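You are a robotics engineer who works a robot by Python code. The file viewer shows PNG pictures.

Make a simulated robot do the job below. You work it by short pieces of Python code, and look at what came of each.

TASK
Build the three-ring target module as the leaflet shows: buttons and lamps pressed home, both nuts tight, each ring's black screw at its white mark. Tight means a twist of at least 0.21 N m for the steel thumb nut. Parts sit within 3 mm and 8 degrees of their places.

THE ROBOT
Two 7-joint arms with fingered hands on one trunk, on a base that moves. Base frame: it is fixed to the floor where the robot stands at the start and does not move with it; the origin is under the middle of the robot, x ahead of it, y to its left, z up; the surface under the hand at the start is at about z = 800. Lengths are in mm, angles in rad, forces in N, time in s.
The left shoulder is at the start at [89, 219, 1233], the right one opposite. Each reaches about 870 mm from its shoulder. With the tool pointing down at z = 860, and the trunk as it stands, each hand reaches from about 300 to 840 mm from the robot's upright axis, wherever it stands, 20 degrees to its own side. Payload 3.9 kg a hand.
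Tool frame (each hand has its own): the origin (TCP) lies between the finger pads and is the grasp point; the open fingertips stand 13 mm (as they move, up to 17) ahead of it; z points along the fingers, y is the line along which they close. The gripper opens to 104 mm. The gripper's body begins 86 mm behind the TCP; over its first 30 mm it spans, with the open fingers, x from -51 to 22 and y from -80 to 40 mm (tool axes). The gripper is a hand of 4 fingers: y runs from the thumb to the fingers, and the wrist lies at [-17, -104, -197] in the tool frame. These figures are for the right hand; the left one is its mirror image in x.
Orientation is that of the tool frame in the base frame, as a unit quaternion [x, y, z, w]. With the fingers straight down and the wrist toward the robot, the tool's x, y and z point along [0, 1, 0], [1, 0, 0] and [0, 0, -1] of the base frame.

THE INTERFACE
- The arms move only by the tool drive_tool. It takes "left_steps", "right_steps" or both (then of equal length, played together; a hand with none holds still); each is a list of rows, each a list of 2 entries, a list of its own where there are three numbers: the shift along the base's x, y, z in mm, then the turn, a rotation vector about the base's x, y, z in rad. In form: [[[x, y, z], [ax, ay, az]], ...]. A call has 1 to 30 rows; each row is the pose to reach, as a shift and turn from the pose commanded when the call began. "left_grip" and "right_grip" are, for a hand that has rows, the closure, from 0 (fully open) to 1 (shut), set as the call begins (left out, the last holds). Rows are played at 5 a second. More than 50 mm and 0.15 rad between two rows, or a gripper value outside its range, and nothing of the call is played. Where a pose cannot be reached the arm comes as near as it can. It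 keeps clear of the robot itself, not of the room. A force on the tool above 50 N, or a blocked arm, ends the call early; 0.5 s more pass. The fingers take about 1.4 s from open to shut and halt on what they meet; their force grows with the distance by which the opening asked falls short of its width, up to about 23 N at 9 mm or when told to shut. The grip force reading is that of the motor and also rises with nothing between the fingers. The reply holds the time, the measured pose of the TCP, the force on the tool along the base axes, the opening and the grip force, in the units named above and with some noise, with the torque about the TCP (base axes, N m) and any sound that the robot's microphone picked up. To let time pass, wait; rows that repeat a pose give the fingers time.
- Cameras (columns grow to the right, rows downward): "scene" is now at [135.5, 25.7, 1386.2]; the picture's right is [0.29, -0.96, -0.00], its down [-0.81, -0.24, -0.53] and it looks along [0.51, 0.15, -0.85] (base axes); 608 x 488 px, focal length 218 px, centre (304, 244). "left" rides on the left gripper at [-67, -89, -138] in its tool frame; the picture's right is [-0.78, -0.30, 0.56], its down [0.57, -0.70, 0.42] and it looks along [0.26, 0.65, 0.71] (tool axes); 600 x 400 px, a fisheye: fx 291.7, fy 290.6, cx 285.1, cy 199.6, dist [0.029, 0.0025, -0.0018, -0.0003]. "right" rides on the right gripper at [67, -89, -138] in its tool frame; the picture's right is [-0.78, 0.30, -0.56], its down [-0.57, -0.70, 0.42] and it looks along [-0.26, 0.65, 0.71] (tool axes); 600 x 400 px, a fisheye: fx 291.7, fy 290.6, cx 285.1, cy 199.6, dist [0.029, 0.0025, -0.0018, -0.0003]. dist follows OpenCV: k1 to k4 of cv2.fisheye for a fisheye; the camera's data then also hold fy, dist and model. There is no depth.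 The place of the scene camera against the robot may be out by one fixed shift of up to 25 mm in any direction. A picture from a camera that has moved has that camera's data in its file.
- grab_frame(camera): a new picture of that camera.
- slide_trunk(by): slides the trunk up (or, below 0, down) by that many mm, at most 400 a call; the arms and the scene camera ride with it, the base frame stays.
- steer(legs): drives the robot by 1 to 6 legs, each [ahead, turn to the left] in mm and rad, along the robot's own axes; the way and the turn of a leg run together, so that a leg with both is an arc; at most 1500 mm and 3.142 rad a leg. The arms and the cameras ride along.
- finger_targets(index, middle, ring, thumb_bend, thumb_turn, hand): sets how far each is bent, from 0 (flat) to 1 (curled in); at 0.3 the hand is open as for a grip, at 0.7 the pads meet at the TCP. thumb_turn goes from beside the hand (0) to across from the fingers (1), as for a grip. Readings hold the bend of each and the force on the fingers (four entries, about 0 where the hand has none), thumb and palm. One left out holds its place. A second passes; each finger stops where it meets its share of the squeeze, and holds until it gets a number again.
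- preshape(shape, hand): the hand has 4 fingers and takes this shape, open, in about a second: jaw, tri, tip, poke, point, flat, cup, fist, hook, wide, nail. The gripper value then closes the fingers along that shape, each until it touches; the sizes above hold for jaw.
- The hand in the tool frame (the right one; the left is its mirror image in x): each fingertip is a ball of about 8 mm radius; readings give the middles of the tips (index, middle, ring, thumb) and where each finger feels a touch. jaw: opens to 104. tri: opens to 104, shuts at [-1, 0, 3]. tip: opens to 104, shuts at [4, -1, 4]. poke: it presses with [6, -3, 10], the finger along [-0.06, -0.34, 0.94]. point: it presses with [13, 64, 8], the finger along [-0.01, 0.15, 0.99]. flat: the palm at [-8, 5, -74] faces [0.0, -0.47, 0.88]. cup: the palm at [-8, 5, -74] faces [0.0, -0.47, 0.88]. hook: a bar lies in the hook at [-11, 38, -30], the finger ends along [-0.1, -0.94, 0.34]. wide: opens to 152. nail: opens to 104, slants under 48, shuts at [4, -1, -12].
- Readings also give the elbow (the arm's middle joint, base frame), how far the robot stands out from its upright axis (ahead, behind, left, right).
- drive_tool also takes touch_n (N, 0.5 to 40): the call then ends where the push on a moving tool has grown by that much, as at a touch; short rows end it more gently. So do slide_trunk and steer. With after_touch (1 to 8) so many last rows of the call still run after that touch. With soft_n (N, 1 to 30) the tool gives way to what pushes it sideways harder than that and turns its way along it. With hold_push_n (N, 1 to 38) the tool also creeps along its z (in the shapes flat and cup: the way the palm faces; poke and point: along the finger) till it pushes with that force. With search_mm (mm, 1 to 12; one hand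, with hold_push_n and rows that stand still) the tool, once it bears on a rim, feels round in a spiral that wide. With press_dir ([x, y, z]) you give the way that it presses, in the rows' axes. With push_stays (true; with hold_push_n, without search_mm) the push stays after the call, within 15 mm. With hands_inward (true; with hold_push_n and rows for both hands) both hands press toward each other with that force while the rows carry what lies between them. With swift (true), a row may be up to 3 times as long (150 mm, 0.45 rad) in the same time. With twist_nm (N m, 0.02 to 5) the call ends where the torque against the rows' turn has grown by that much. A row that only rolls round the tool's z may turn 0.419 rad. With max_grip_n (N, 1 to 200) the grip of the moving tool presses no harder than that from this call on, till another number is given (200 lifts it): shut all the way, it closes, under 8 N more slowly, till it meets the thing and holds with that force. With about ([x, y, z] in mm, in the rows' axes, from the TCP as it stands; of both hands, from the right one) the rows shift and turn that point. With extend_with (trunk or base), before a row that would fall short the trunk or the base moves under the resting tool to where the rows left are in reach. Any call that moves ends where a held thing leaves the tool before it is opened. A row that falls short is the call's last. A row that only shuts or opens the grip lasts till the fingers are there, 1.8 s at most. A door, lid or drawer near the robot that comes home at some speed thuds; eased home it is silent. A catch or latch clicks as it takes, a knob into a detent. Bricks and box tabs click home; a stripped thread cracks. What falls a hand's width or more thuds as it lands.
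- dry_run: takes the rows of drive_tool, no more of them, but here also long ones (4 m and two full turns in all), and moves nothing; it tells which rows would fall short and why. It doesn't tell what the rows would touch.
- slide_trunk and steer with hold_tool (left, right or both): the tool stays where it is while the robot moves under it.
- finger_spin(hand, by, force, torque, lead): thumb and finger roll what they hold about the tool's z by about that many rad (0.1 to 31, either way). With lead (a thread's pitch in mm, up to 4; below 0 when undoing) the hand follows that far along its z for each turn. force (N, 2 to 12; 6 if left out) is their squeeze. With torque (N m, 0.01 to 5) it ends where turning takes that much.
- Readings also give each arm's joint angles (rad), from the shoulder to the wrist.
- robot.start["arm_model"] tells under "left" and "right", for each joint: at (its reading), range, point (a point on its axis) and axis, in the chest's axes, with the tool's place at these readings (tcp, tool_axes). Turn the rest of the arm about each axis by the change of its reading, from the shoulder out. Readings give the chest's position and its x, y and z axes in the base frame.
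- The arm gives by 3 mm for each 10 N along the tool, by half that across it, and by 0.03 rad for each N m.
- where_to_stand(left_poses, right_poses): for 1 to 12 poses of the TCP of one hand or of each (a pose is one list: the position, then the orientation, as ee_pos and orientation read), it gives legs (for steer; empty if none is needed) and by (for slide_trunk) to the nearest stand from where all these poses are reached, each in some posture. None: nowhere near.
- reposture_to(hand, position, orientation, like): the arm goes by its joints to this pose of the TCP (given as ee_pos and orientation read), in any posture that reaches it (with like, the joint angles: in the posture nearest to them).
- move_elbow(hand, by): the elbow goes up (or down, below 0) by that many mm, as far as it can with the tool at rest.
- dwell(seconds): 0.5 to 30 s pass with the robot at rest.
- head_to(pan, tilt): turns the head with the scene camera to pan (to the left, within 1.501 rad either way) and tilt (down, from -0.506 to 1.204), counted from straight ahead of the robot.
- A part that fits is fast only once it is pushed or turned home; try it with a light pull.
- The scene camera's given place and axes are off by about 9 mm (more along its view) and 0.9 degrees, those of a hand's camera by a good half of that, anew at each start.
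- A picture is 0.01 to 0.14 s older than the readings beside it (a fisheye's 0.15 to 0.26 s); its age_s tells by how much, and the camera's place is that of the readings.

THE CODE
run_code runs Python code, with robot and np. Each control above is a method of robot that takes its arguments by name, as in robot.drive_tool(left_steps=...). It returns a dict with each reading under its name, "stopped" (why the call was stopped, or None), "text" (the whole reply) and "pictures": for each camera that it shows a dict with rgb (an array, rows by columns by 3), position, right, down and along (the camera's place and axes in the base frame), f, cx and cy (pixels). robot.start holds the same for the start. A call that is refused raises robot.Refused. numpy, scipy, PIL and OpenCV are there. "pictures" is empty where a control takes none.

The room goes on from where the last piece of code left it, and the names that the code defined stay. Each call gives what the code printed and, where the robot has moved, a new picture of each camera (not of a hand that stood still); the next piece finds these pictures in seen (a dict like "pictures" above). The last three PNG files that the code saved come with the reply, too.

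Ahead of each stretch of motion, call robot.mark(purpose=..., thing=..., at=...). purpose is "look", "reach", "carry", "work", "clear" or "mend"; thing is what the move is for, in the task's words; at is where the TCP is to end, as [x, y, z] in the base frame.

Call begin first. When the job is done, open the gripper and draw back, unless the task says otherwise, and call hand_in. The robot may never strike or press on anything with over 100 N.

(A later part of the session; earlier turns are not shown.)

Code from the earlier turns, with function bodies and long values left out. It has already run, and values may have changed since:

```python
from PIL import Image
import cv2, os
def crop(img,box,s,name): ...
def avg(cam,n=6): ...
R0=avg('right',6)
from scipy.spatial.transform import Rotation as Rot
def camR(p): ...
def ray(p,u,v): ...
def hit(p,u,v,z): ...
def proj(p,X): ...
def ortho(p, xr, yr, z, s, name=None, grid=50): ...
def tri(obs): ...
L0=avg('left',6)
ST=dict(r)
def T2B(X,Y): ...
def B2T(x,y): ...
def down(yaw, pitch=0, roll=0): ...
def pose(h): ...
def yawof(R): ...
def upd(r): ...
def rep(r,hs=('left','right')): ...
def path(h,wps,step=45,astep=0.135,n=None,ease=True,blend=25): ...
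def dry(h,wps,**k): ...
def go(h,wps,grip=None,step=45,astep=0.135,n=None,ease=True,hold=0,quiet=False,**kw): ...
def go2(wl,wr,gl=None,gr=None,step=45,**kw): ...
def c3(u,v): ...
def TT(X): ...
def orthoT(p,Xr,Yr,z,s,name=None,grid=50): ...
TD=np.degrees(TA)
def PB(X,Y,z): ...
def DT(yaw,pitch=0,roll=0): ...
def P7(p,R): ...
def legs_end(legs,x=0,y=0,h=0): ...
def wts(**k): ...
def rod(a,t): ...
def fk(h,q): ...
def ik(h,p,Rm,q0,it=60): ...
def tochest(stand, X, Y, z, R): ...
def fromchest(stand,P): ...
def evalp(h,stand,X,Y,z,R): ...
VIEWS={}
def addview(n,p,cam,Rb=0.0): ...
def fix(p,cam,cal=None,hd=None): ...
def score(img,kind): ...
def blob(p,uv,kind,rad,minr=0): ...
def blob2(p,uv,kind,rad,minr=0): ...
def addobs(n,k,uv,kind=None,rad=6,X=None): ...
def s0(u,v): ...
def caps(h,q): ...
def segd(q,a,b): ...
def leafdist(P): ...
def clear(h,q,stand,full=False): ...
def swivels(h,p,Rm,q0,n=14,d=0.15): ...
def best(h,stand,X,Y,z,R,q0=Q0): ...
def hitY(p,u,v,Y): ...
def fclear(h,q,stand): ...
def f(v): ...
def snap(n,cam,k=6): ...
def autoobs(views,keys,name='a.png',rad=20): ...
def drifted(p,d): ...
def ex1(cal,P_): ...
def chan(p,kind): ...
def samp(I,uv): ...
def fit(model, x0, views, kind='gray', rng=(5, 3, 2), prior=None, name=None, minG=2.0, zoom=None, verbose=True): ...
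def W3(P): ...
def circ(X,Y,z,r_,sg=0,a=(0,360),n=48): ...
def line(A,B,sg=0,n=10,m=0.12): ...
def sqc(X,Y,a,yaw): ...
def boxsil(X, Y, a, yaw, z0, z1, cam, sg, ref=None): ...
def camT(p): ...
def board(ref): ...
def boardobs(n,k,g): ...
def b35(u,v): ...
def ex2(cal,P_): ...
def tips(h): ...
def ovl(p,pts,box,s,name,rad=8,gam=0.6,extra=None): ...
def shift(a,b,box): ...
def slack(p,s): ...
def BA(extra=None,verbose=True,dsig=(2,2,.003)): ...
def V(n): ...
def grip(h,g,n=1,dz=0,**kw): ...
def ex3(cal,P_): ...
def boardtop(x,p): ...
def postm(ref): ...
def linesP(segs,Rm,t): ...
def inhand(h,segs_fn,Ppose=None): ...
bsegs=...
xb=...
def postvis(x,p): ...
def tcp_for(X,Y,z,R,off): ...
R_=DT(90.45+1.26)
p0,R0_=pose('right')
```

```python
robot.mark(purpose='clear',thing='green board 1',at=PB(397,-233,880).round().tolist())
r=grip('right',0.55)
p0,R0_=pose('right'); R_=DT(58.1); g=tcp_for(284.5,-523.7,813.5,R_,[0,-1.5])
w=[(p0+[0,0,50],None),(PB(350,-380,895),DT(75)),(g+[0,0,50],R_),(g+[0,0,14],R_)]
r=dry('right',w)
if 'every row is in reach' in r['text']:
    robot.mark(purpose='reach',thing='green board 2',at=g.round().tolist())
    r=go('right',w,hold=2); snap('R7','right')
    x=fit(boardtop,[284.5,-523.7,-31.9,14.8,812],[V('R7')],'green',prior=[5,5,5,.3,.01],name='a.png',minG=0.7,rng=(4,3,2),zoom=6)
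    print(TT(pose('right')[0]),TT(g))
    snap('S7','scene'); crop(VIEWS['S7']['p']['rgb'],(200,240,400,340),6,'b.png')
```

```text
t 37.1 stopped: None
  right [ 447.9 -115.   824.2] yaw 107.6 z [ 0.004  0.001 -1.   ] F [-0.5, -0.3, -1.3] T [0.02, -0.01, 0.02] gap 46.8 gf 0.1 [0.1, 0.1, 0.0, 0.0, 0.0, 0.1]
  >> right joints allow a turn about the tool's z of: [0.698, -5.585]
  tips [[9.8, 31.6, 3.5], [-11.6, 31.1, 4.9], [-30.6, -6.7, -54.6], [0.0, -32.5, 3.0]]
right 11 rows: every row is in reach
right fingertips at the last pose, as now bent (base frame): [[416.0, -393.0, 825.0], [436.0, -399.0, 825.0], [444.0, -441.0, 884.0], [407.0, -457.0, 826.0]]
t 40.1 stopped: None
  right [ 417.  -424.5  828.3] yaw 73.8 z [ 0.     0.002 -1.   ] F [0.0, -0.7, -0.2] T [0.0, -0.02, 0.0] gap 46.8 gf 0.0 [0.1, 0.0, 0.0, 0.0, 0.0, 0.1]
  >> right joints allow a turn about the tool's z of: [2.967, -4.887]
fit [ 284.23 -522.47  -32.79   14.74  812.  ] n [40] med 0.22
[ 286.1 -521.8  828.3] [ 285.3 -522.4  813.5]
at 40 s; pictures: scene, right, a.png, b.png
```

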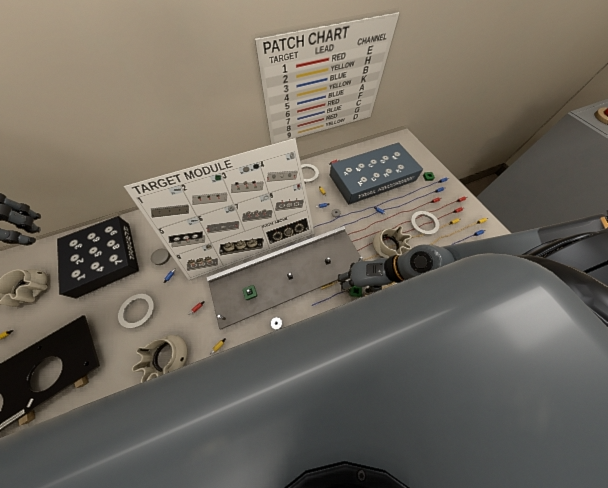

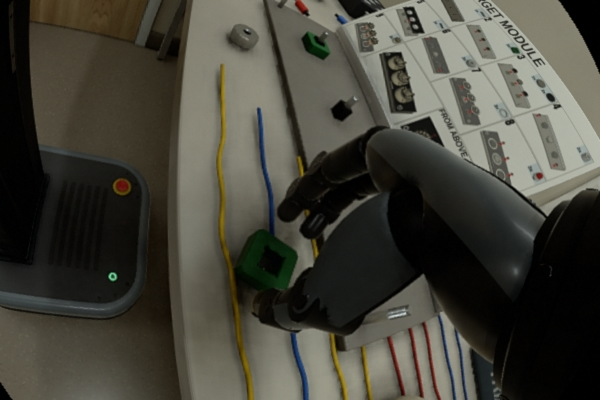

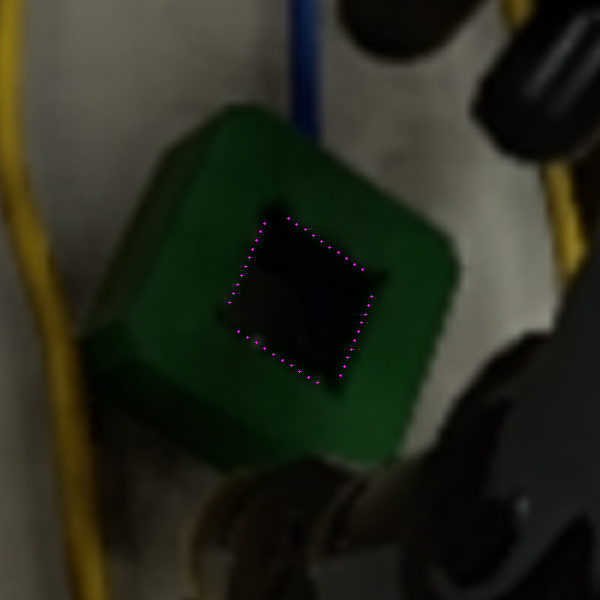

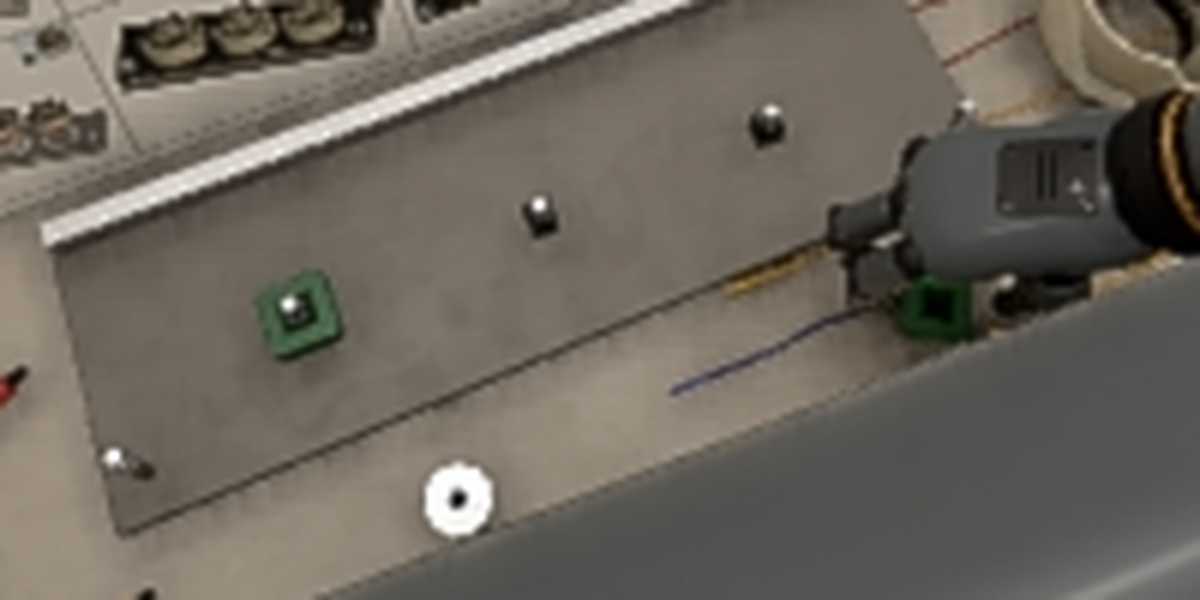

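```python
CMD={}; LOG=[]
def track(h,rows,r,before):
    b=CMD.get(h) or before
    if r.get('stopped') is None and rows is not None:
        CMD[h]=(b[0]+np.array(rows[-1][0]),Rot.from_rotvec(rows[-1][1])*b[1]); p,R=pose(h)
        e=np.r_[p-CMD[h][0],np.degrees((R*CMD[h][1].inv()).as_rotvec())]; LOG.append((h,e)); print('   meas-cmd',e.round(1))
    else: CMD.pop(h,None)
def go(h,wps,grip=None,step=45,astep=0.135,n=None,ease=True,hold=0,quiet=False,**kw):
    before=pose(h); rows=path(h,wps,step,astep,n,ease); rows+= [rows[-1]]*hold
    a={h+'_steps':rows}
    if grip is not None: a[h+'_grip']=grip
    r=upd(robot.drive_tool(**a,**kw))
    if not quiet: rep(r,(h,))
    track(h,None if 'hold_push_n' in kw or 'soft_n' in kw else rows,r,before)
    return r
def grip(h,g,n=1,dz=0,**kw):
    before=pose(h); rows=[[[0,0,dz],[0,0,0]]]*n
    r=upd(robot.drive_tool(**{h+'_steps':rows,h+'_grip':g},**kw)); rep(r,(h,)); print('  tips',ST[h+'_fingertips']); track(h,None if 'hold_push_n' in kw else rows,r,before); return r
def rep(r,hs=('left','right')):
    print('t',r.get('t'),'stopped:',r.get('stopped'))
    for h in hs:
        p,R=pose(h); z=R.as_matrix()[:,2]; F=ST[h+'_ft_force']; Tq=ST[h+'_torque']
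        print(' ',h,'T',TT(p),'yawT %.1f'%(yawof(R)-TD),'tiltT',np.degrees(B2T(z[0],z[1])).round(1),'F',TT(F),'Tq',np.r_[B2T(Tq[0],Tq[1]),Tq[2]].round(2),'gap',ST[h+'_finger_gap'],'gf',ST[h+'_finger_force'],ST[h+'_finger forces'])
    known=('t:','left_','right_','trunk travel','robot x','stands out','chest ','head pan','stopped in','left joints allow','right joints allow')
    ex=[l for l in r['text'].split('\n') if not l.startswith(known)]
    if ex: print('  >>',' | '.join(ex))
R_=DT(57.7); g=tcp_for(284.3,-523,813.5,R_,[0,-1.5])
r=go('right',[(g,R_)],step=10,ease=False)
r=grip('right',1.0)
if ST['right_finger_force']<8: r=grip('right',1.0,n=2)
p0,R0_=pose('right'); R_=DT(90.45); tgt=tcp_for(398.3,-359.2,868,R_,[0.5,-2.5])
robot.mark(purpose='carry',thing='green board 2',at=PB(398,-359,824).round().tolist())
r=go('right',[(p0+[0,0,35],None),(PB(330,-450,885),DT(72)),(tgt+[0,0,14],R_),(tgt,R_)],hold=2)
snap('R8','right')
xb=fit(inhand('right',lambda Rm,t,x:linesP(bsegs,Rm,t)),[0.5,-2.5,0.5,0,0,0],[V('R8')],'green',prior=[5,5,2,5,5,5],name='b.png',rng=(5,3,2),minG=1)
x=fit(postvis,[398.3,-359.2,0.45,13.7,811],[V('R8')],'gray',prior=[3,3,.3,.1,.1],name='a.png',rng=(4,3,2),minG=1,zoom=10)
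```

```text
t 41.3 stopped: None
  right T [ 284.3 -523.   813.4] yawT 57.7 tiltT [-0.2 -0.2] F [-0.2  0.2  0.4] Tq [ 0.01 -0.   -0.01] gap 46.8 gf 0.0 [0.0, 0.0, 0.0, 0.1, 0.0, 0.0]
   meas-cmd [-0.5 -1.5 -0.1 -0.2  0.1 -0. ]
t 42.8 stopped: None
  right T [ 284.7 -523.3  813.4] yawT 57.7 tiltT [-0.  -0.1] F [ 0.  -0.3 -0.2] Tq [ 0.05 -0.02  0.02] gap 28.5 gf 12.3 [5.7, 5.5, 0.0, 0.0, 11.3, 0.0]
  tips [[9.4, 21.5, 4.0], [-11.0, 21.1, 4.1], [-30.0, -7.2, -57.5], [0.2, -23.8, 3.0]]
   meas-cmd [ 0.  -1.6 -0.1 -0.1  0.  -0. ]
t 45.1 stopped: None
  right T [ 398.7 -354.7  867.2] yawT 90.6 tiltT [-0.1  0. ] F [0.4 0.7 0.2] Tq [-0.03  0.02  0.  ] gap 28.0 gf 12.6 [5.8, 5.3, 0.1, 0.0, 11.1, 0.0]
   meas-cmd [-0.6  0.3 -0.9 -0.1  0.1  0.1]
fit [-1.28 -2.61 -0.71 -2.58 -2.3   1.01] n [73] med 0.26
fit [ 399.26 -356.71    0.39   13.73  811.  ] n [30] med 0.09
at 45 s; pictures: scene, right, b.png, a.png
```

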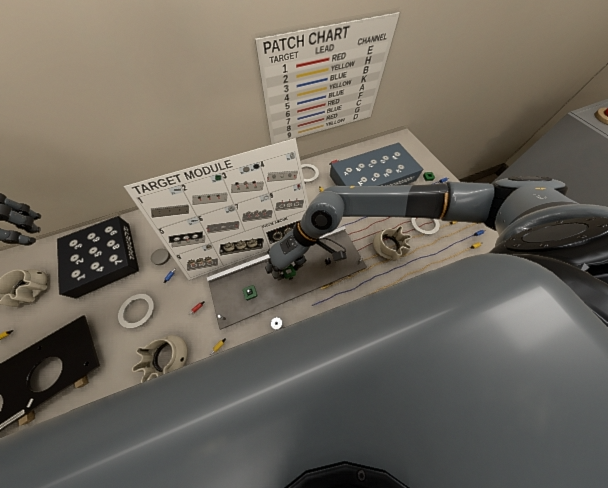

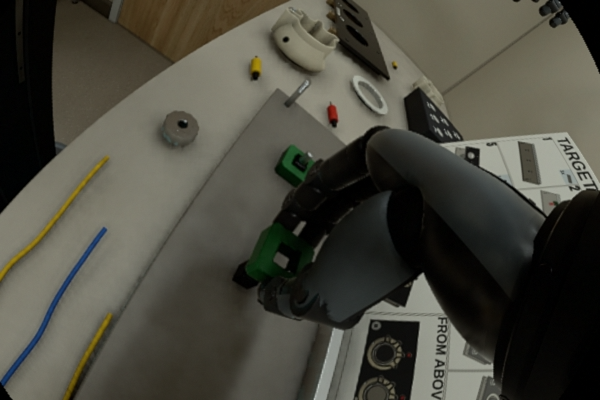

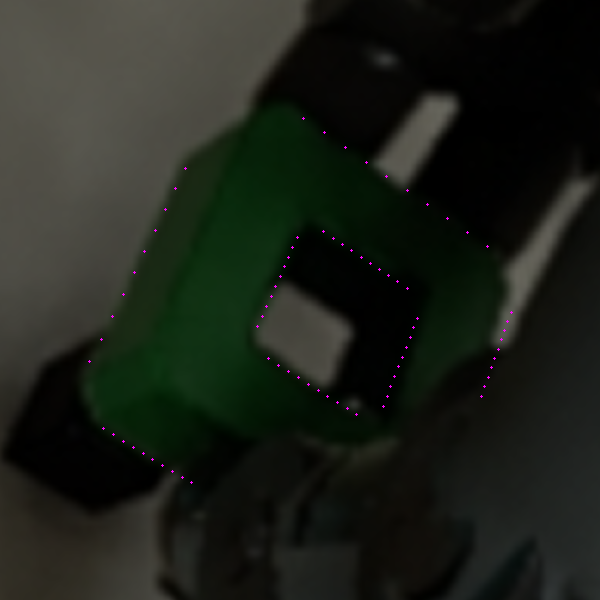

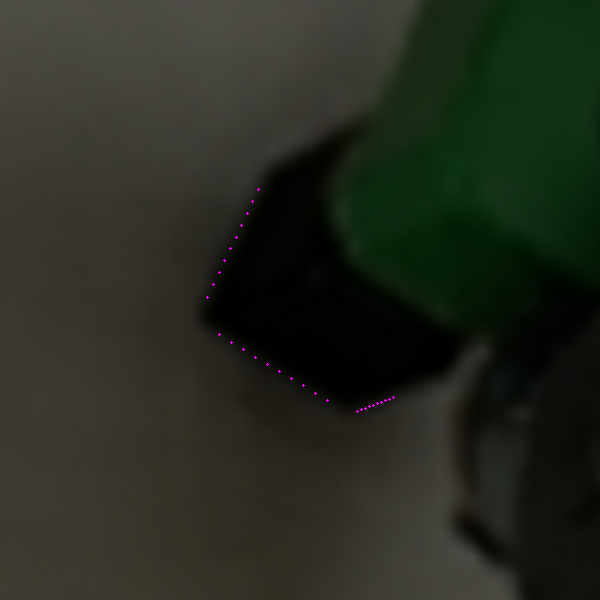

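```python
R_=DT(90.45+1.0)
r=go('right',[(tcp_for(399.2,-357.7,857,R_,[-1.3,-2.4]),R_),(tcp_for(399.2,-357.7,846,R_,[-1.3,-2.4]),R_)],step=8,ease=False)
r=go('right',[(tcp_for(399.2,-357.7,818,R_,[-1.3,-2.4]),R_)],step=4,ease=False,touch_n=4)
```

```text
t 46.2 stopped: None
  right T [ 397.7 -356.5  847.5] yawT 91.4 tiltT [-0.1  0.1] F [ 0.3  0.6 -0.2] Tq [ 0.02 -0.03  0.01] gap 28.0 gf 11.9 [5.8, 5.2, 0.0, 0.1, 11.0, 0.0]
   meas-cmd [-0.4 -0.8  0.6 -0.   0.2  0. ]
t 48.3 stopped: stopped in row 8 (right hand): the force on the tool changed by as much as was asked; the commanded pose now lies on the row's line, as far along as the tool got
  right T [ 397.9 -357.   825.1] yawT 91.4 tiltT [0.  0.2] F [-0.8  0.   0.9] Tq [-0.04 -0.04 -0.04] gap 28.0 gf 12.2 [6.2, 5.3, 0.0, 0.0, 11.9, 0.0]
at 48 s; pictures: scene, right
```

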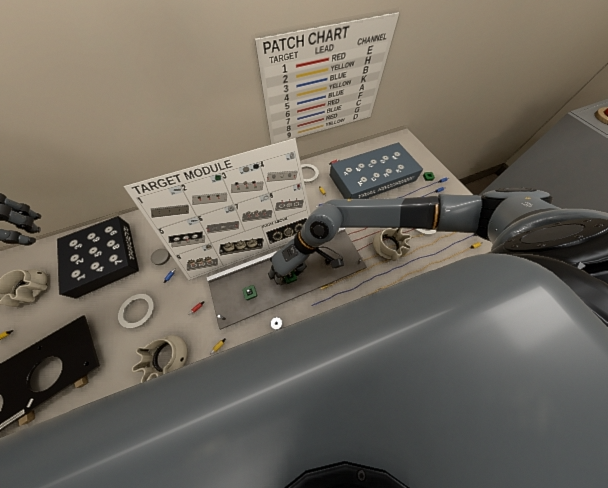

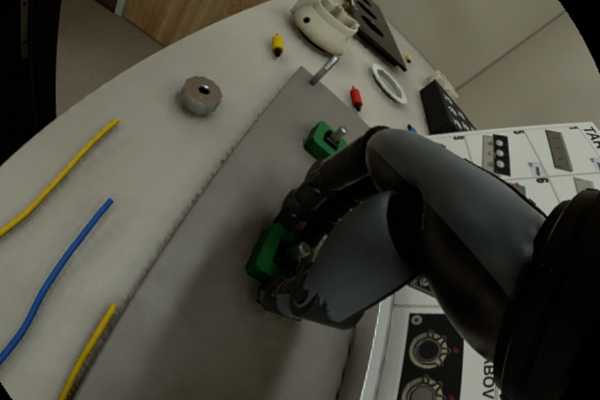

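```python
robot.mark(purpose='clear',thing='green board 2',at=PB(398,-357,880).round().tolist())
r=grip('right',0.55)
p0,R0_=pose('right'); R_=DT(-16.7); g=tcp_for(575.3,-1008.2,813.5,R_,[0,-1.5])
w=[(p0+[0,0,55],None),(PB(430,-560,930),DT(55)),(PB(520,-850,930),DT(5)),(g+[0,0,70],R_),(g+[0,0,15],R_)]
r=dry('right',w)
if 'every row is in reach' in r['text']:
    robot.mark(purpose='reach',thing='green board 3',at=g.round().tolist())
    r=go('right',w,hold=2); snap('R9','right')
    x=fit(boardtop,[575.3,-1008.2,-16.7,14.8,812],[V('R9')],'green',prior=[5,5,5,.3,.01],name='a.png',minG=0.7,rng=(5,3,2),zoom=6)
    snap('S7','scene'); crop(VIEWS['S7']['p']['rgb'],(200,240,400,340),6,'b.png')
```

```text
t 49.8 stopped: None
  right T [ 397.9 -356.9  825. ] yawT 91.4 tiltT [-0.1  0.1] F [-0.   0.2 -0.2] Tq [0.02 0.02 0.  ] gap 47.5 gf 0.0 [0.1, 0.0, 0.0, 0.0, 0.3, 0.0]
  tips [[9.6, 31.6, 4.0], [-10.9, 30.4, 4.2], [-29.8, -6.8, -54.4], [-0.1, -32.5, 2.4]]
   meas-cmd [ 0.   0.1 -0.1 -0.1  0.1  0. ]
right 19 rows: every row is in reach
right fingertips at the last pose, as now bent (base frame): [[860.0, -804.0, 824.0], [859.0, -825.0, 824.0], [821.0, -843.0, 883.0], [795.0, -813.0, 826.0]]
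t 54.1 stopped: None
  right T [  576.  -1005.5   830.7] yawT -16.6 tiltT [-0.4 -0.1] F [ 0.2 -1.2  0.2] Tq [-0.01  0.03  0.  ] gap 47.0 gf 0.1 [0.0, 0.0, 0.0, 0.0, 0.0, 0.0]
   meas-cmd [-1.6  2.9  2.1 -0.   0.4  0.1]
fit [  572.53 -1010.17   -14.73    14.92   812.  ] n [40] med 0.22
at 54 s; pictures: scene, right, a.png, b.png
```

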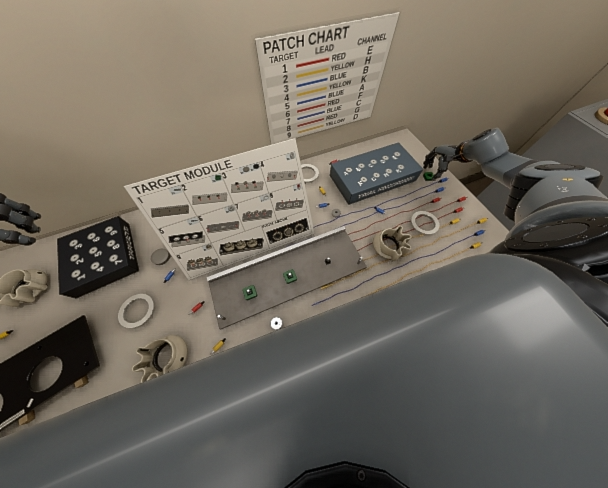

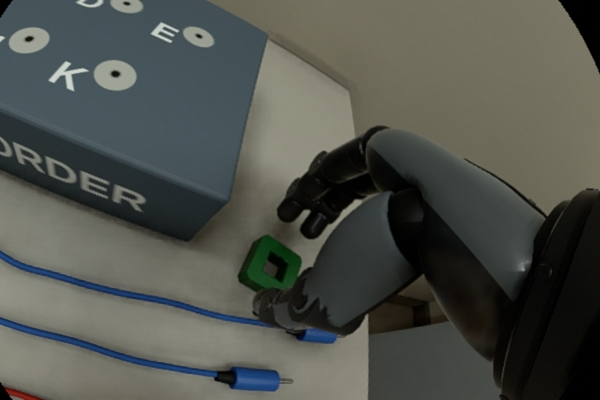

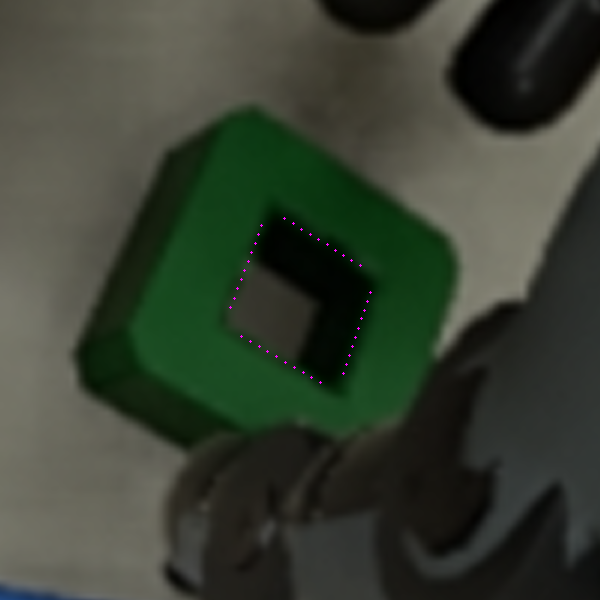

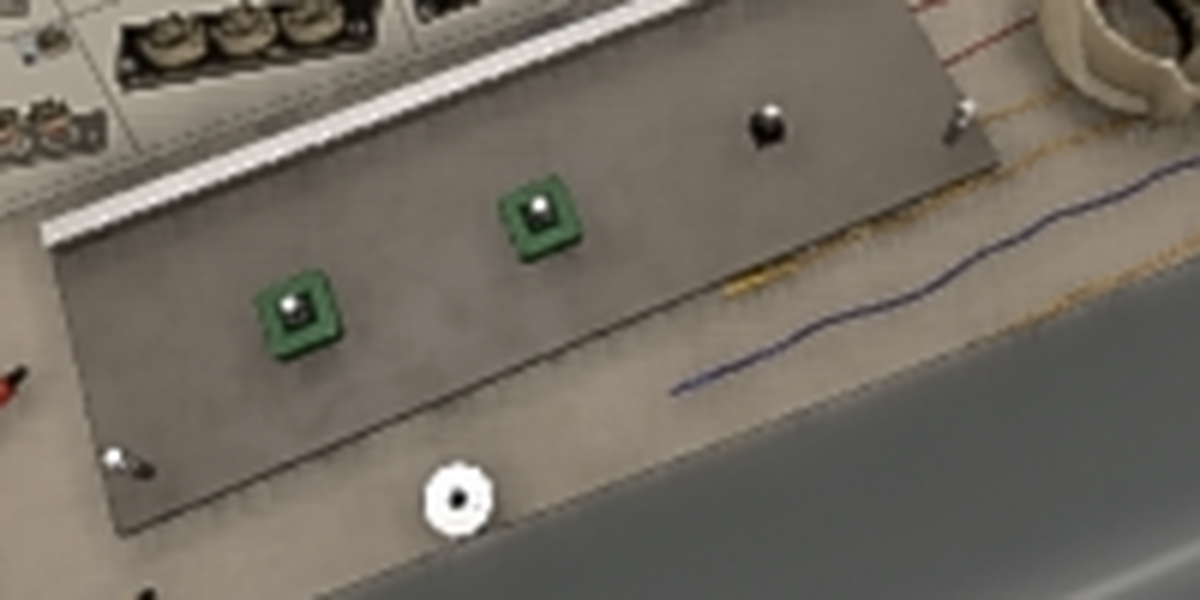

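```python
R_=DT(-15.6); g=tcp_for(572.8,-1010,813.5,R_,[0,-1.5])
r=go('right',[(g,R_)],step=10,ease=False)
if pose('right')[0][2]>814.8: r=go('right',[(g,R_)],step=10,ease=False)
r=grip('right',1.0)
if ST['right_finger_force']<8: r=grip('right',1.0,n=2)
p0,R0_=pose('right'); R_=DT(0.45); tgt=tcp_for(399,-484.5,868,R_,[0,-2.5])
robot.mark(purpose='carry',thing='green board 3',at=PB(399,-484,824).round().tolist())
r=go('right',[(p0+[0,0,45],None),(PB(510,-900,925),DT(-12)),(PB(420,-600,925),DT(-3)),(tgt+[0,0,25],R_),(tgt,R_)],hold=2)
snap('R10','right')
xb=fit(inhand('right',lambda Rm,t,x:linesP(bsegs,Rm,t)),[0,-2.5,0.5,0,0,0],[V('R10')],'green',prior=[5,5,1,2,2,5],name='b.png',rng=(5,3,2),minG=1)
def postvis2(x,p):
    X,Y,yaw,a,z0=x; c=sqc(X,Y,a,yaw-90)
    return [line([*c[2],z0],[*c[3],z0],1,m=.15),line([*c[1],z0],[*c[2],z0],1,m=.15),line([*c[3],z0],[*c[3],z0+8],1,m=.15)]
x=fit(postvis2,[398,-484.5,0.45,13.7,811],[V('R10')],'gray',prior=[3,3,.3,.1,.1],name='a.png',rng=(5,3,2),minG=1,zoom=10)
```

```text
t 56.2 stopped: None
  right T [  574.3 -1011.2   812.3] yawT -15.8 tiltT [ 0.2 -0. ] F [ 1.1 -0.6 -0.2] Tq [ 0.    0.01 -0.01] gap 47.0 gf 0.1 [0.1, 0.1, 0.0, 0.0, 0.1, 0.1]
   meas-cmd [-1.3  2.1  0.9 -0.   0.3 -0. ]
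t 57.5 stopped: None
  right T [  574.5 -1011.4   812.4] yawT -15.8 tiltT [0. 0.] F [-0.3 -0.4 -0.2] Tq [ 0.03 -0.01  0.  ] gap 29.9 gf 12.0 [3.8, 2.8, 0.0, 0.1, 7.0, 0.1]
  tips [[8.7, 20.7, 4.5], [-10.7, 21.6, 3.9], [-30.8, -5.5, -55.3], [-0.4, -25.2, 2.9]]
   meas-cmd [-1.   2.   1.  -0.   0.4 -0.1]
t 61.8 stopped: None
  right T [ 481.  -810.1  922.7] yawT -8.5 tiltT [0.  0.4] F [ 0.6 -0.2 -1. ] Tq [-0.01 -0.01 -0.01] gap 28.1 gf 11.6 [6.4, 5.1, 0.1, 0.0, 11.7, 0.0]
  >> right hand out of reach, approached as far as the arm can: row 8 (row 8: joint 1, 7 at its end (1 is at the shoulder); short by 43.0 mm and 0.017 rad)
   meas-cmd [ 163.9 -289.7   55.7    0.3    0.5   -9.1]
fit [-0.84  0.11  5.26 -1.81 -0.76 -1.18] n [53] med 0.27
fit [ 398.   -484.5     0.45   13.7   811.  ] n [0] med 0.0
at 62 s; pictures: scene, right, b.png, a.png
```

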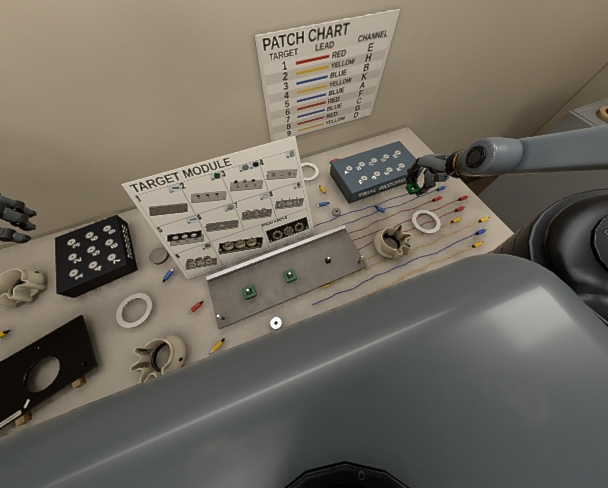

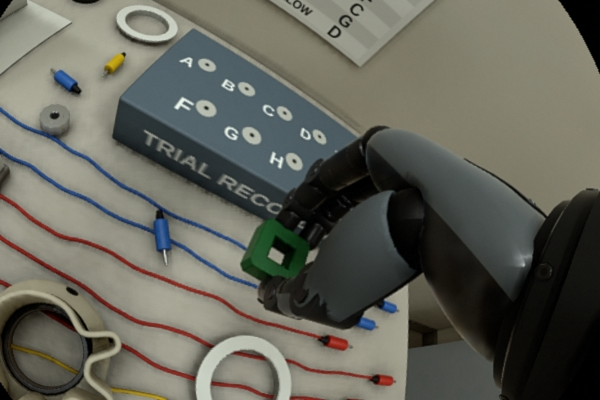

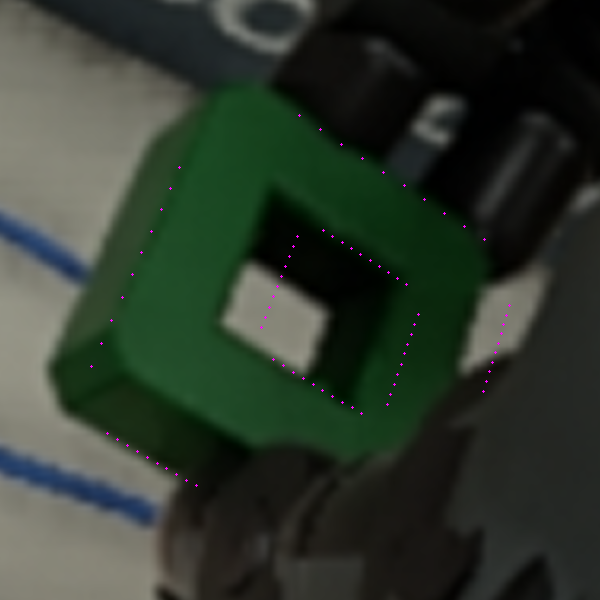

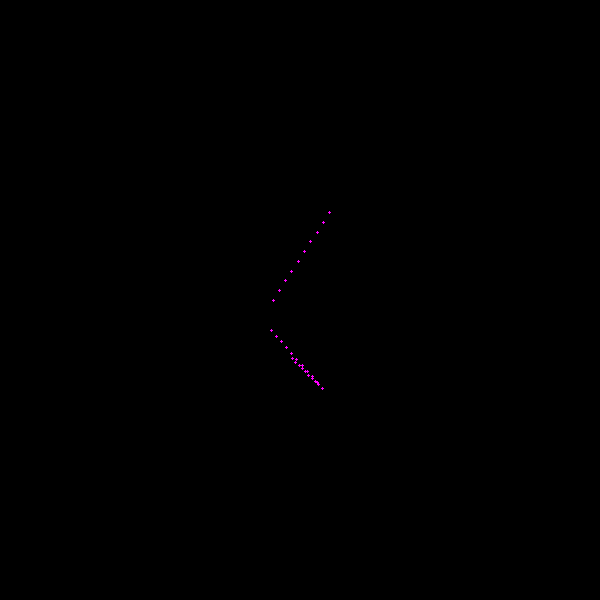

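```python
print(ST['right_joint angles'],ST['right_elbow'],ST['chest position'],ST['trunk travel left (down, up)']); CMD.pop('right',None)
xb=fit(inhand('right',lambda Rm,t,x:linesP(bsegs,Rm,t)),[2.5,-2.5,-0.5,0,0,0],[V('R10')],'green',prior=[5,5,.7,2,2,5],name='b.png',rng=(5,3,2),minG=1)
R_=DT(90.45); tgt=tcp_for(399,-484.5,868,R_,xb)
w=[(PB(450,-720,925),DT(35)),(PB(420,-600,925),DT(70)),(tgt+[0,0,25],R_),(tgt,R_)]
r=dry('right',w)
```

```text
[1.515, 1.988, -2.342, 1.785, -1.199, 0.115, 2.976] [342.5, -738.0, 1354.6] [150.9, -267.2, 1270.3] [-729.0, 211.0]
fit [ 3.05  0.18  5.52 -2.61 -2.31 -1.02] n [80] med 0.31
right 15 rows: every row is in reach
right fingertips at the last pose, as now bent (base frame): [[506.0, -339.0, 865.0], [525.0, -334.0, 866.0], [550.0, -353.0, 933.0], [527.0, -380.0, 865.0]]
at 62 s; pictures: scene, b.png
```

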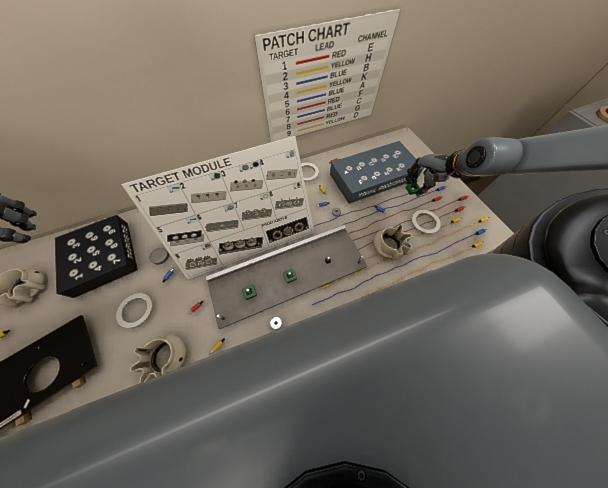

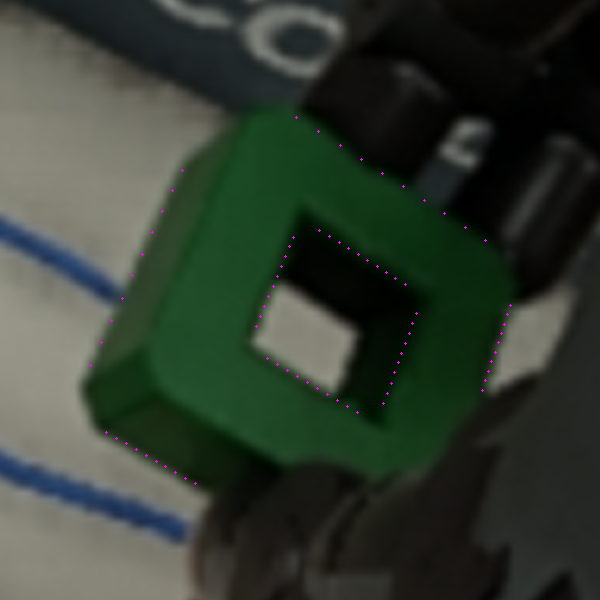

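```python
class NoReach(Exception): pass
def go(h,wps,grip=None,step=45,astep=0.135,n=None,ease=True,hold=0,quiet=False,check=True,**kw):
    before=pose(h); rows=path(h,wps,step,astep,n,ease); rows+= [rows[-1]]*hold
    a={h+'_steps':rows}
    if check:
        d=robot.dry_run(**a)
        if 'every row is in reach' not in d['text']: raise NoReach(d['text'])
    if grip is not None: a[h+'_grip']=grip
    r=upd(robot.drive_tool(**a,**kw))
    if not quiet: rep(r,(h,))
    if 'out of reach' in r['text']: raise NoReach(r['text'][-400:])
    return r
def track(*a): pass
CIT={}
for h,p in (('left',L0),('right',R0)):
    p0=np.array(robot.start[h+'_ee_pos']); R0_=Rot.from_quat(robot.start[h+'_orientation']); CIT[h]=(R0_.inv().apply(p['position']-p0),R0_.inv()*Rot.from_matrix(camR(p))); print(CIT[h][0],CIT[h][1].as_matrix().T)
def toolof(n):
    v=VIEWS[n]; t,Rc=CIT[v['cam']]; R=Rot.from_matrix(camR(v['p']))*Rc.inv(); return v['p']['position']-R.apply(t),R
print(toolof('R10')[0],pose('right')[0],toolof('R8')[0])
R_=DT(90.45); tgt=tcp_for(399,-484.5,868,R_,[2,-2])
r=go('right',[(PB(450,-720,925),DT(35)),(PB(420,-600,925),DT(70)),(tgt+[0,0,25],R_),(tgt,R_)],hold=2)
snap('R10','right'); print(toolof('R10')[0],pose('right')[0])
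xb=fit(inhand('right',lambda Rm,t,x:linesP(bsegs,Rm,t),toolof('R10')),[3,-2,1,0,0,0],[V('R10')],'green',prior=[5,5,1.5,2,2,5],name='b.png',rng=(6,4,3,2),minG=1)
x=fit(postvis,[399,-483.5,0.45,13.7,811],[V('R10')],'gray',prior=[3,3,.3,.1,.1],name='a.png',rng=(5,3,2),minG=1,zoom=10)
print(ST['right_joint angles'],ST['right_fingertips'])
```

```text
[ -67.396  -89.304 -138.631] [[-0.775 -0.298  0.557]
 [ 0.574 -0.701  0.423]
 [ 0.265  0.648  0.714]]
[  65.547  -89.586 -139.3  ] [[-0.776  0.297 -0.556]
 [-0.573 -0.7    0.426]
 [-0.263  0.649  0.714]]
[ 682.617 -647.188  920.302] [ 682.9 -649.   922.7] [ 479.488 -233.019  867.536]
t 65.5 stopped: None
  right T [ 402.7 -483.4  867.6] yawT 90.0 tiltT [-0.1  0.4] F [ 1.   0.3 -0.3] Tq [-0.01 -0.01  0.  ] gap 27.9 gf 8.7 [4.5, 3.6, 0.0, 0.1, 8.0, 0.0]
[ 517.743 -355.441  866.784] [ 518.8 -355.9  867.6]
fit [ 1.96 -0.89  1.75 -0.21 -2.42 -1.56] n [79] med 0.32
fit [ 399.15 -482.46    0.47   13.78  811.  ] n [30] med 0.09
[1.269, 1.456, -2.136, 2.061, -0.679, 0.367, 1.361] [[8.7, 20.7, 4.5], [-11.7, 21.0, 3.8], [-30.8, -3.9, -63.6], [1.1, -24.6, 2.9]]
at 66 s; pictures: scene, right, b.png, a.png
```

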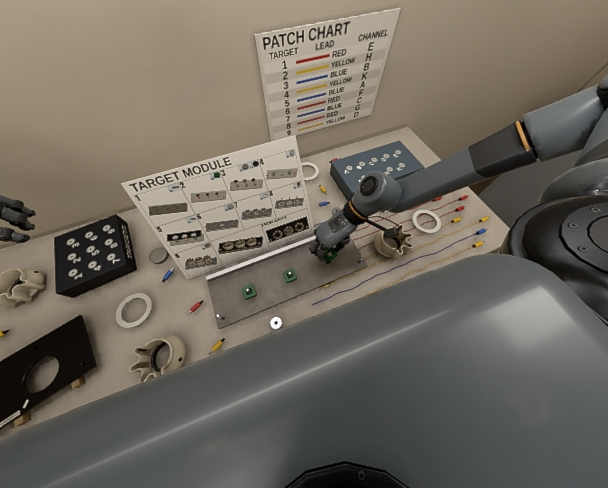

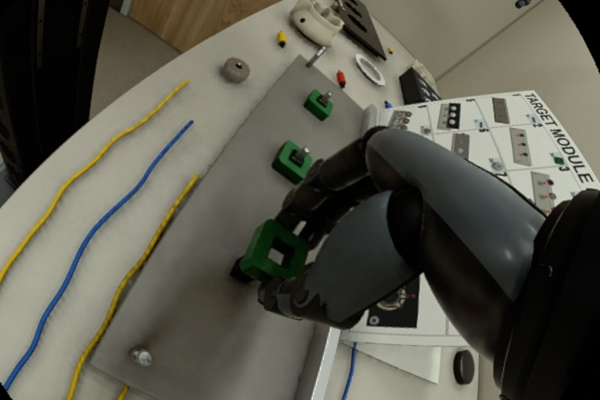

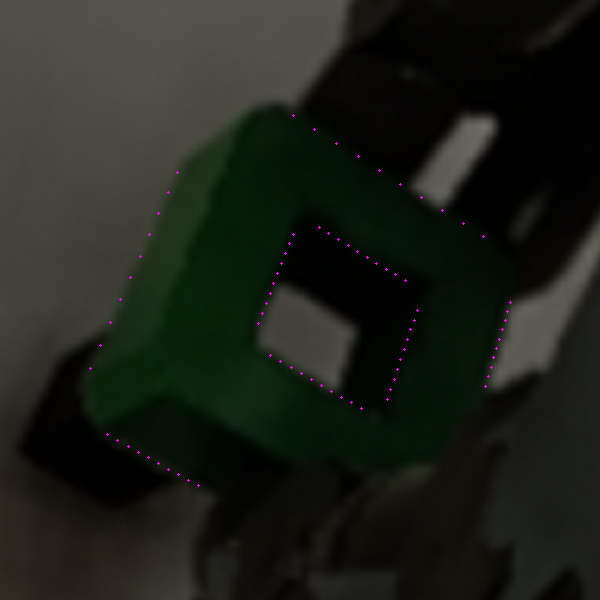

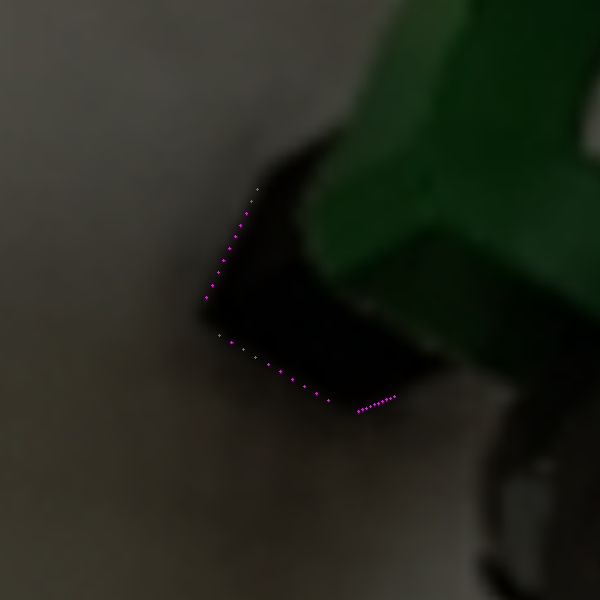

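```python
for n in ['R5','R6','R7','R8','R9','R10']: print(n,toolof(n)[0])
def eepose(h): return np.array(ST[h+'_ee_pos'],float),Rot.from_quat(ST[h+'_orientation'])
def campose(h):
    p=robot.grab_frame(camera=h)['pictures'][h]; t,Rc=CIT[h]; R=Rot.from_matrix(camR(p))*Rc.inv(); return p['position']-R.apply(t),R
CIT['right']=(np.array([67,-89.3,-138.6]),CIT['right'][1]); CIT['left']=(np.array([-67,-89.3,-138.6]),CIT['left'][1])
xb=fit(inhand('right',lambda Rm,t,x:linesP(bsegs,Rm,t),toolof('R10')),[3,-2,1,0,0,0],[V('R10')],'green',prior=[5,5,1,2,2,5],rng=(6,4,3,2),minG=1)
pose=campose
a=campose('right')[0]; e0=eepose('right')[0]
R_=DT(90.45+xb[5]); bo=xb[:3]+Rot.from_rotvec(np.radians(xb[3:6])).apply([0,0,6]); t1=tcp_for(399.0,-483.4,847,R_,bo)
r=go('right',[(t1+[0,0,10],R_),(t1,R_)],step=8,ease=False,hold=1)
print('cam',campose('right')[0]-t1,'ee',(eepose('right')[0]-e0)-(t1-a))
```

```text
R5 [ 441.839 -114.969  866.43 ]
R6 [ 445.909 -113.711  846.744]
R7 [ 415.635 -424.174  827.586]
R8 [ 479.488 -233.019  867.536]
R9 [ 827.301 -811.638  829.46 ]
R10 [ 517.743 -355.441  866.784]
fit [ 3.54 -0.76  2.18 -0.15 -2.94 -1.23] n [79] med 0.31
t 66.5 stopped: None
  right T [ 401.6 -482.6  847.8] yawT 89.4 tiltT [ 0.1 -0.1] F [ 0.9 -0.1 -1.2] Tq [-0.01 -0.02  0.04] gap 27.8 gf 8.2 [4.3, 3.5, 0.1, 0.0, 8.0, 0.0]
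cam [-0.635 -0.091  0.821] ee [-0.081  0.71   0.383]
at 66 s; pictures: scene, right
```

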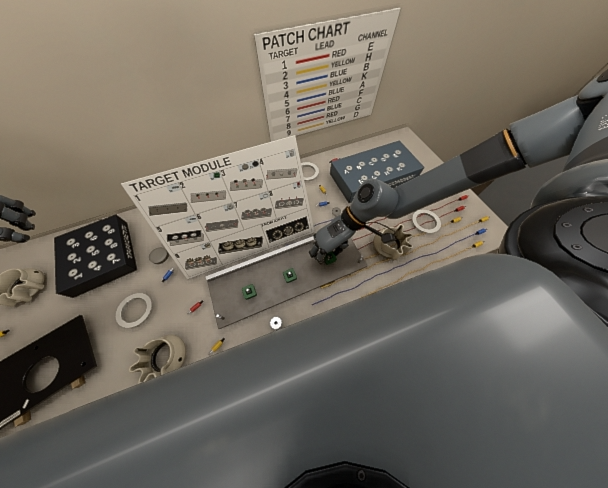

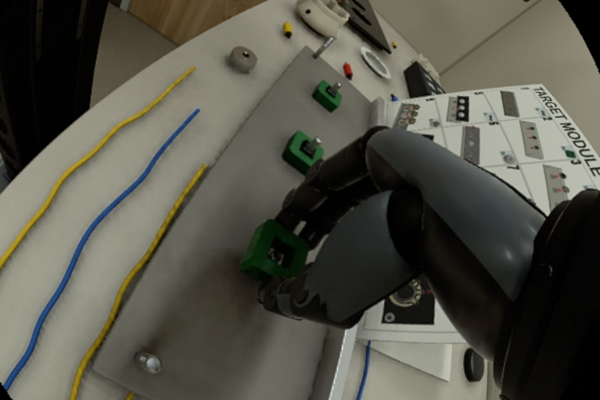

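```python
a=campose('right')[0]; t2=np.r_[t1[:2],819]
r=go('right',[(t2,R_)],step=4,ease=False,touch_n=4)
print('cam',campose('right')[0]-t2)
```

```text
t 68.6 stopped: stopped in row 8 (right hand): the force on the tool changed by as much as was asked; the commanded pose now lies on the row's line, as far along as the tool got
  right T [ 402.7 -481.3  825.8] yawT 89.4 tiltT [ 0.1 -0.1] F [-0.2  0.1  0.7] Tq [ 0.06 -0.01 -0.01] gap 26.3 gf 11.4 [6.5, 5.0, 0.1, 0.0, 10.9, 0.0]
cam [0.081 1.462 6.836]
at 69 s; pictures: scene, right
```

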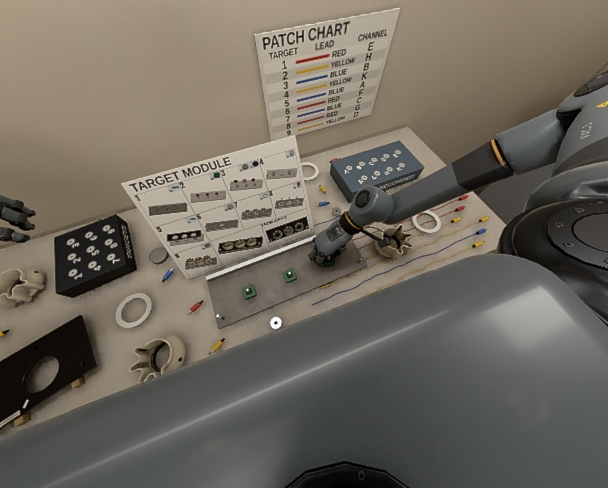

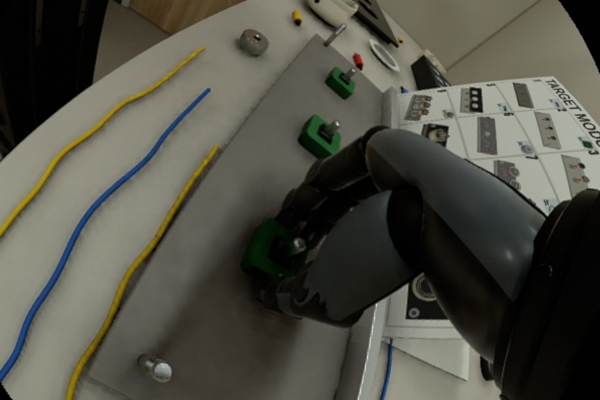

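```python
def pose(h):
    a,Ra=eepose(h); b,Rb=campose(h); return (a+b)/2,Rot.concatenate([Ra,Rb]).mean()
def rview(p,Xc,half,name=None,N=600,gam=0.8):
    # pinhole view centred on Xc, upright
    d=Xc-p['position']; D=np.linalg.norm(d); d/=D; rt=np.cross(d,[0,0,1.]); rt/=np.linalg.norm(rt); dn=np.cross(d,rt)
    s=np.linspace(-half,half,N); P=Xc+s[None,:,None]*rt+s[:,None,None]*dn; uv=proj(p,P).astype(np.float32)
    im=cv2.remap(np.clip((p['rgb']/255.)**gam*255,0,255).astype(np.uint8),uv[...,0],uv[...,1],cv2.INTER_CUBIC)
    if name: Image.fromarray(im).save(name)
    return im
ims=[rview(V('L1'),PB(622,1,812),60,N=400),rview(V('L1'),PB(773,-72,812),60,N=400),rview(V('L1'),PB(773,-442,812),60,N=400),rview(V('R1'),PB(773,-442,812),60,N=400),rview(V('R10'),PB(773,-442,812),60,N=400),rview(V('S3'),PB(622,1,812),60,N=400)]
Image.fromarray(np.vstack([np.hstack(ims[:3]),np.hstack(ims[3:])])).save('a.png')
def leafview(p,name,s=3.2):
    o=np.array([662,-72,1060.]); eu=np.array([2.5,-420,0])/420; ev=np.array([-151,0,-258.])/299
    U,Vv=np.meshgrid(np.arange(0,420,1/s),np.arange(0,300,1/s)); P=W3(o+U[...,None]*eu+Vv[...,None]*ev); uv=proj(p,P).astype(np.float32)
    Image.fromarray(cv2.remap(p['rgb'],uv[...,0],uv[...,1],cv2.INTER_CUBIC)).save(name)
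leafview(V('R7'),'b.png'); leafview(V('R5'),'c.png')
```

```text
at 69 s; pictures: a.png, b.png, c.png
```

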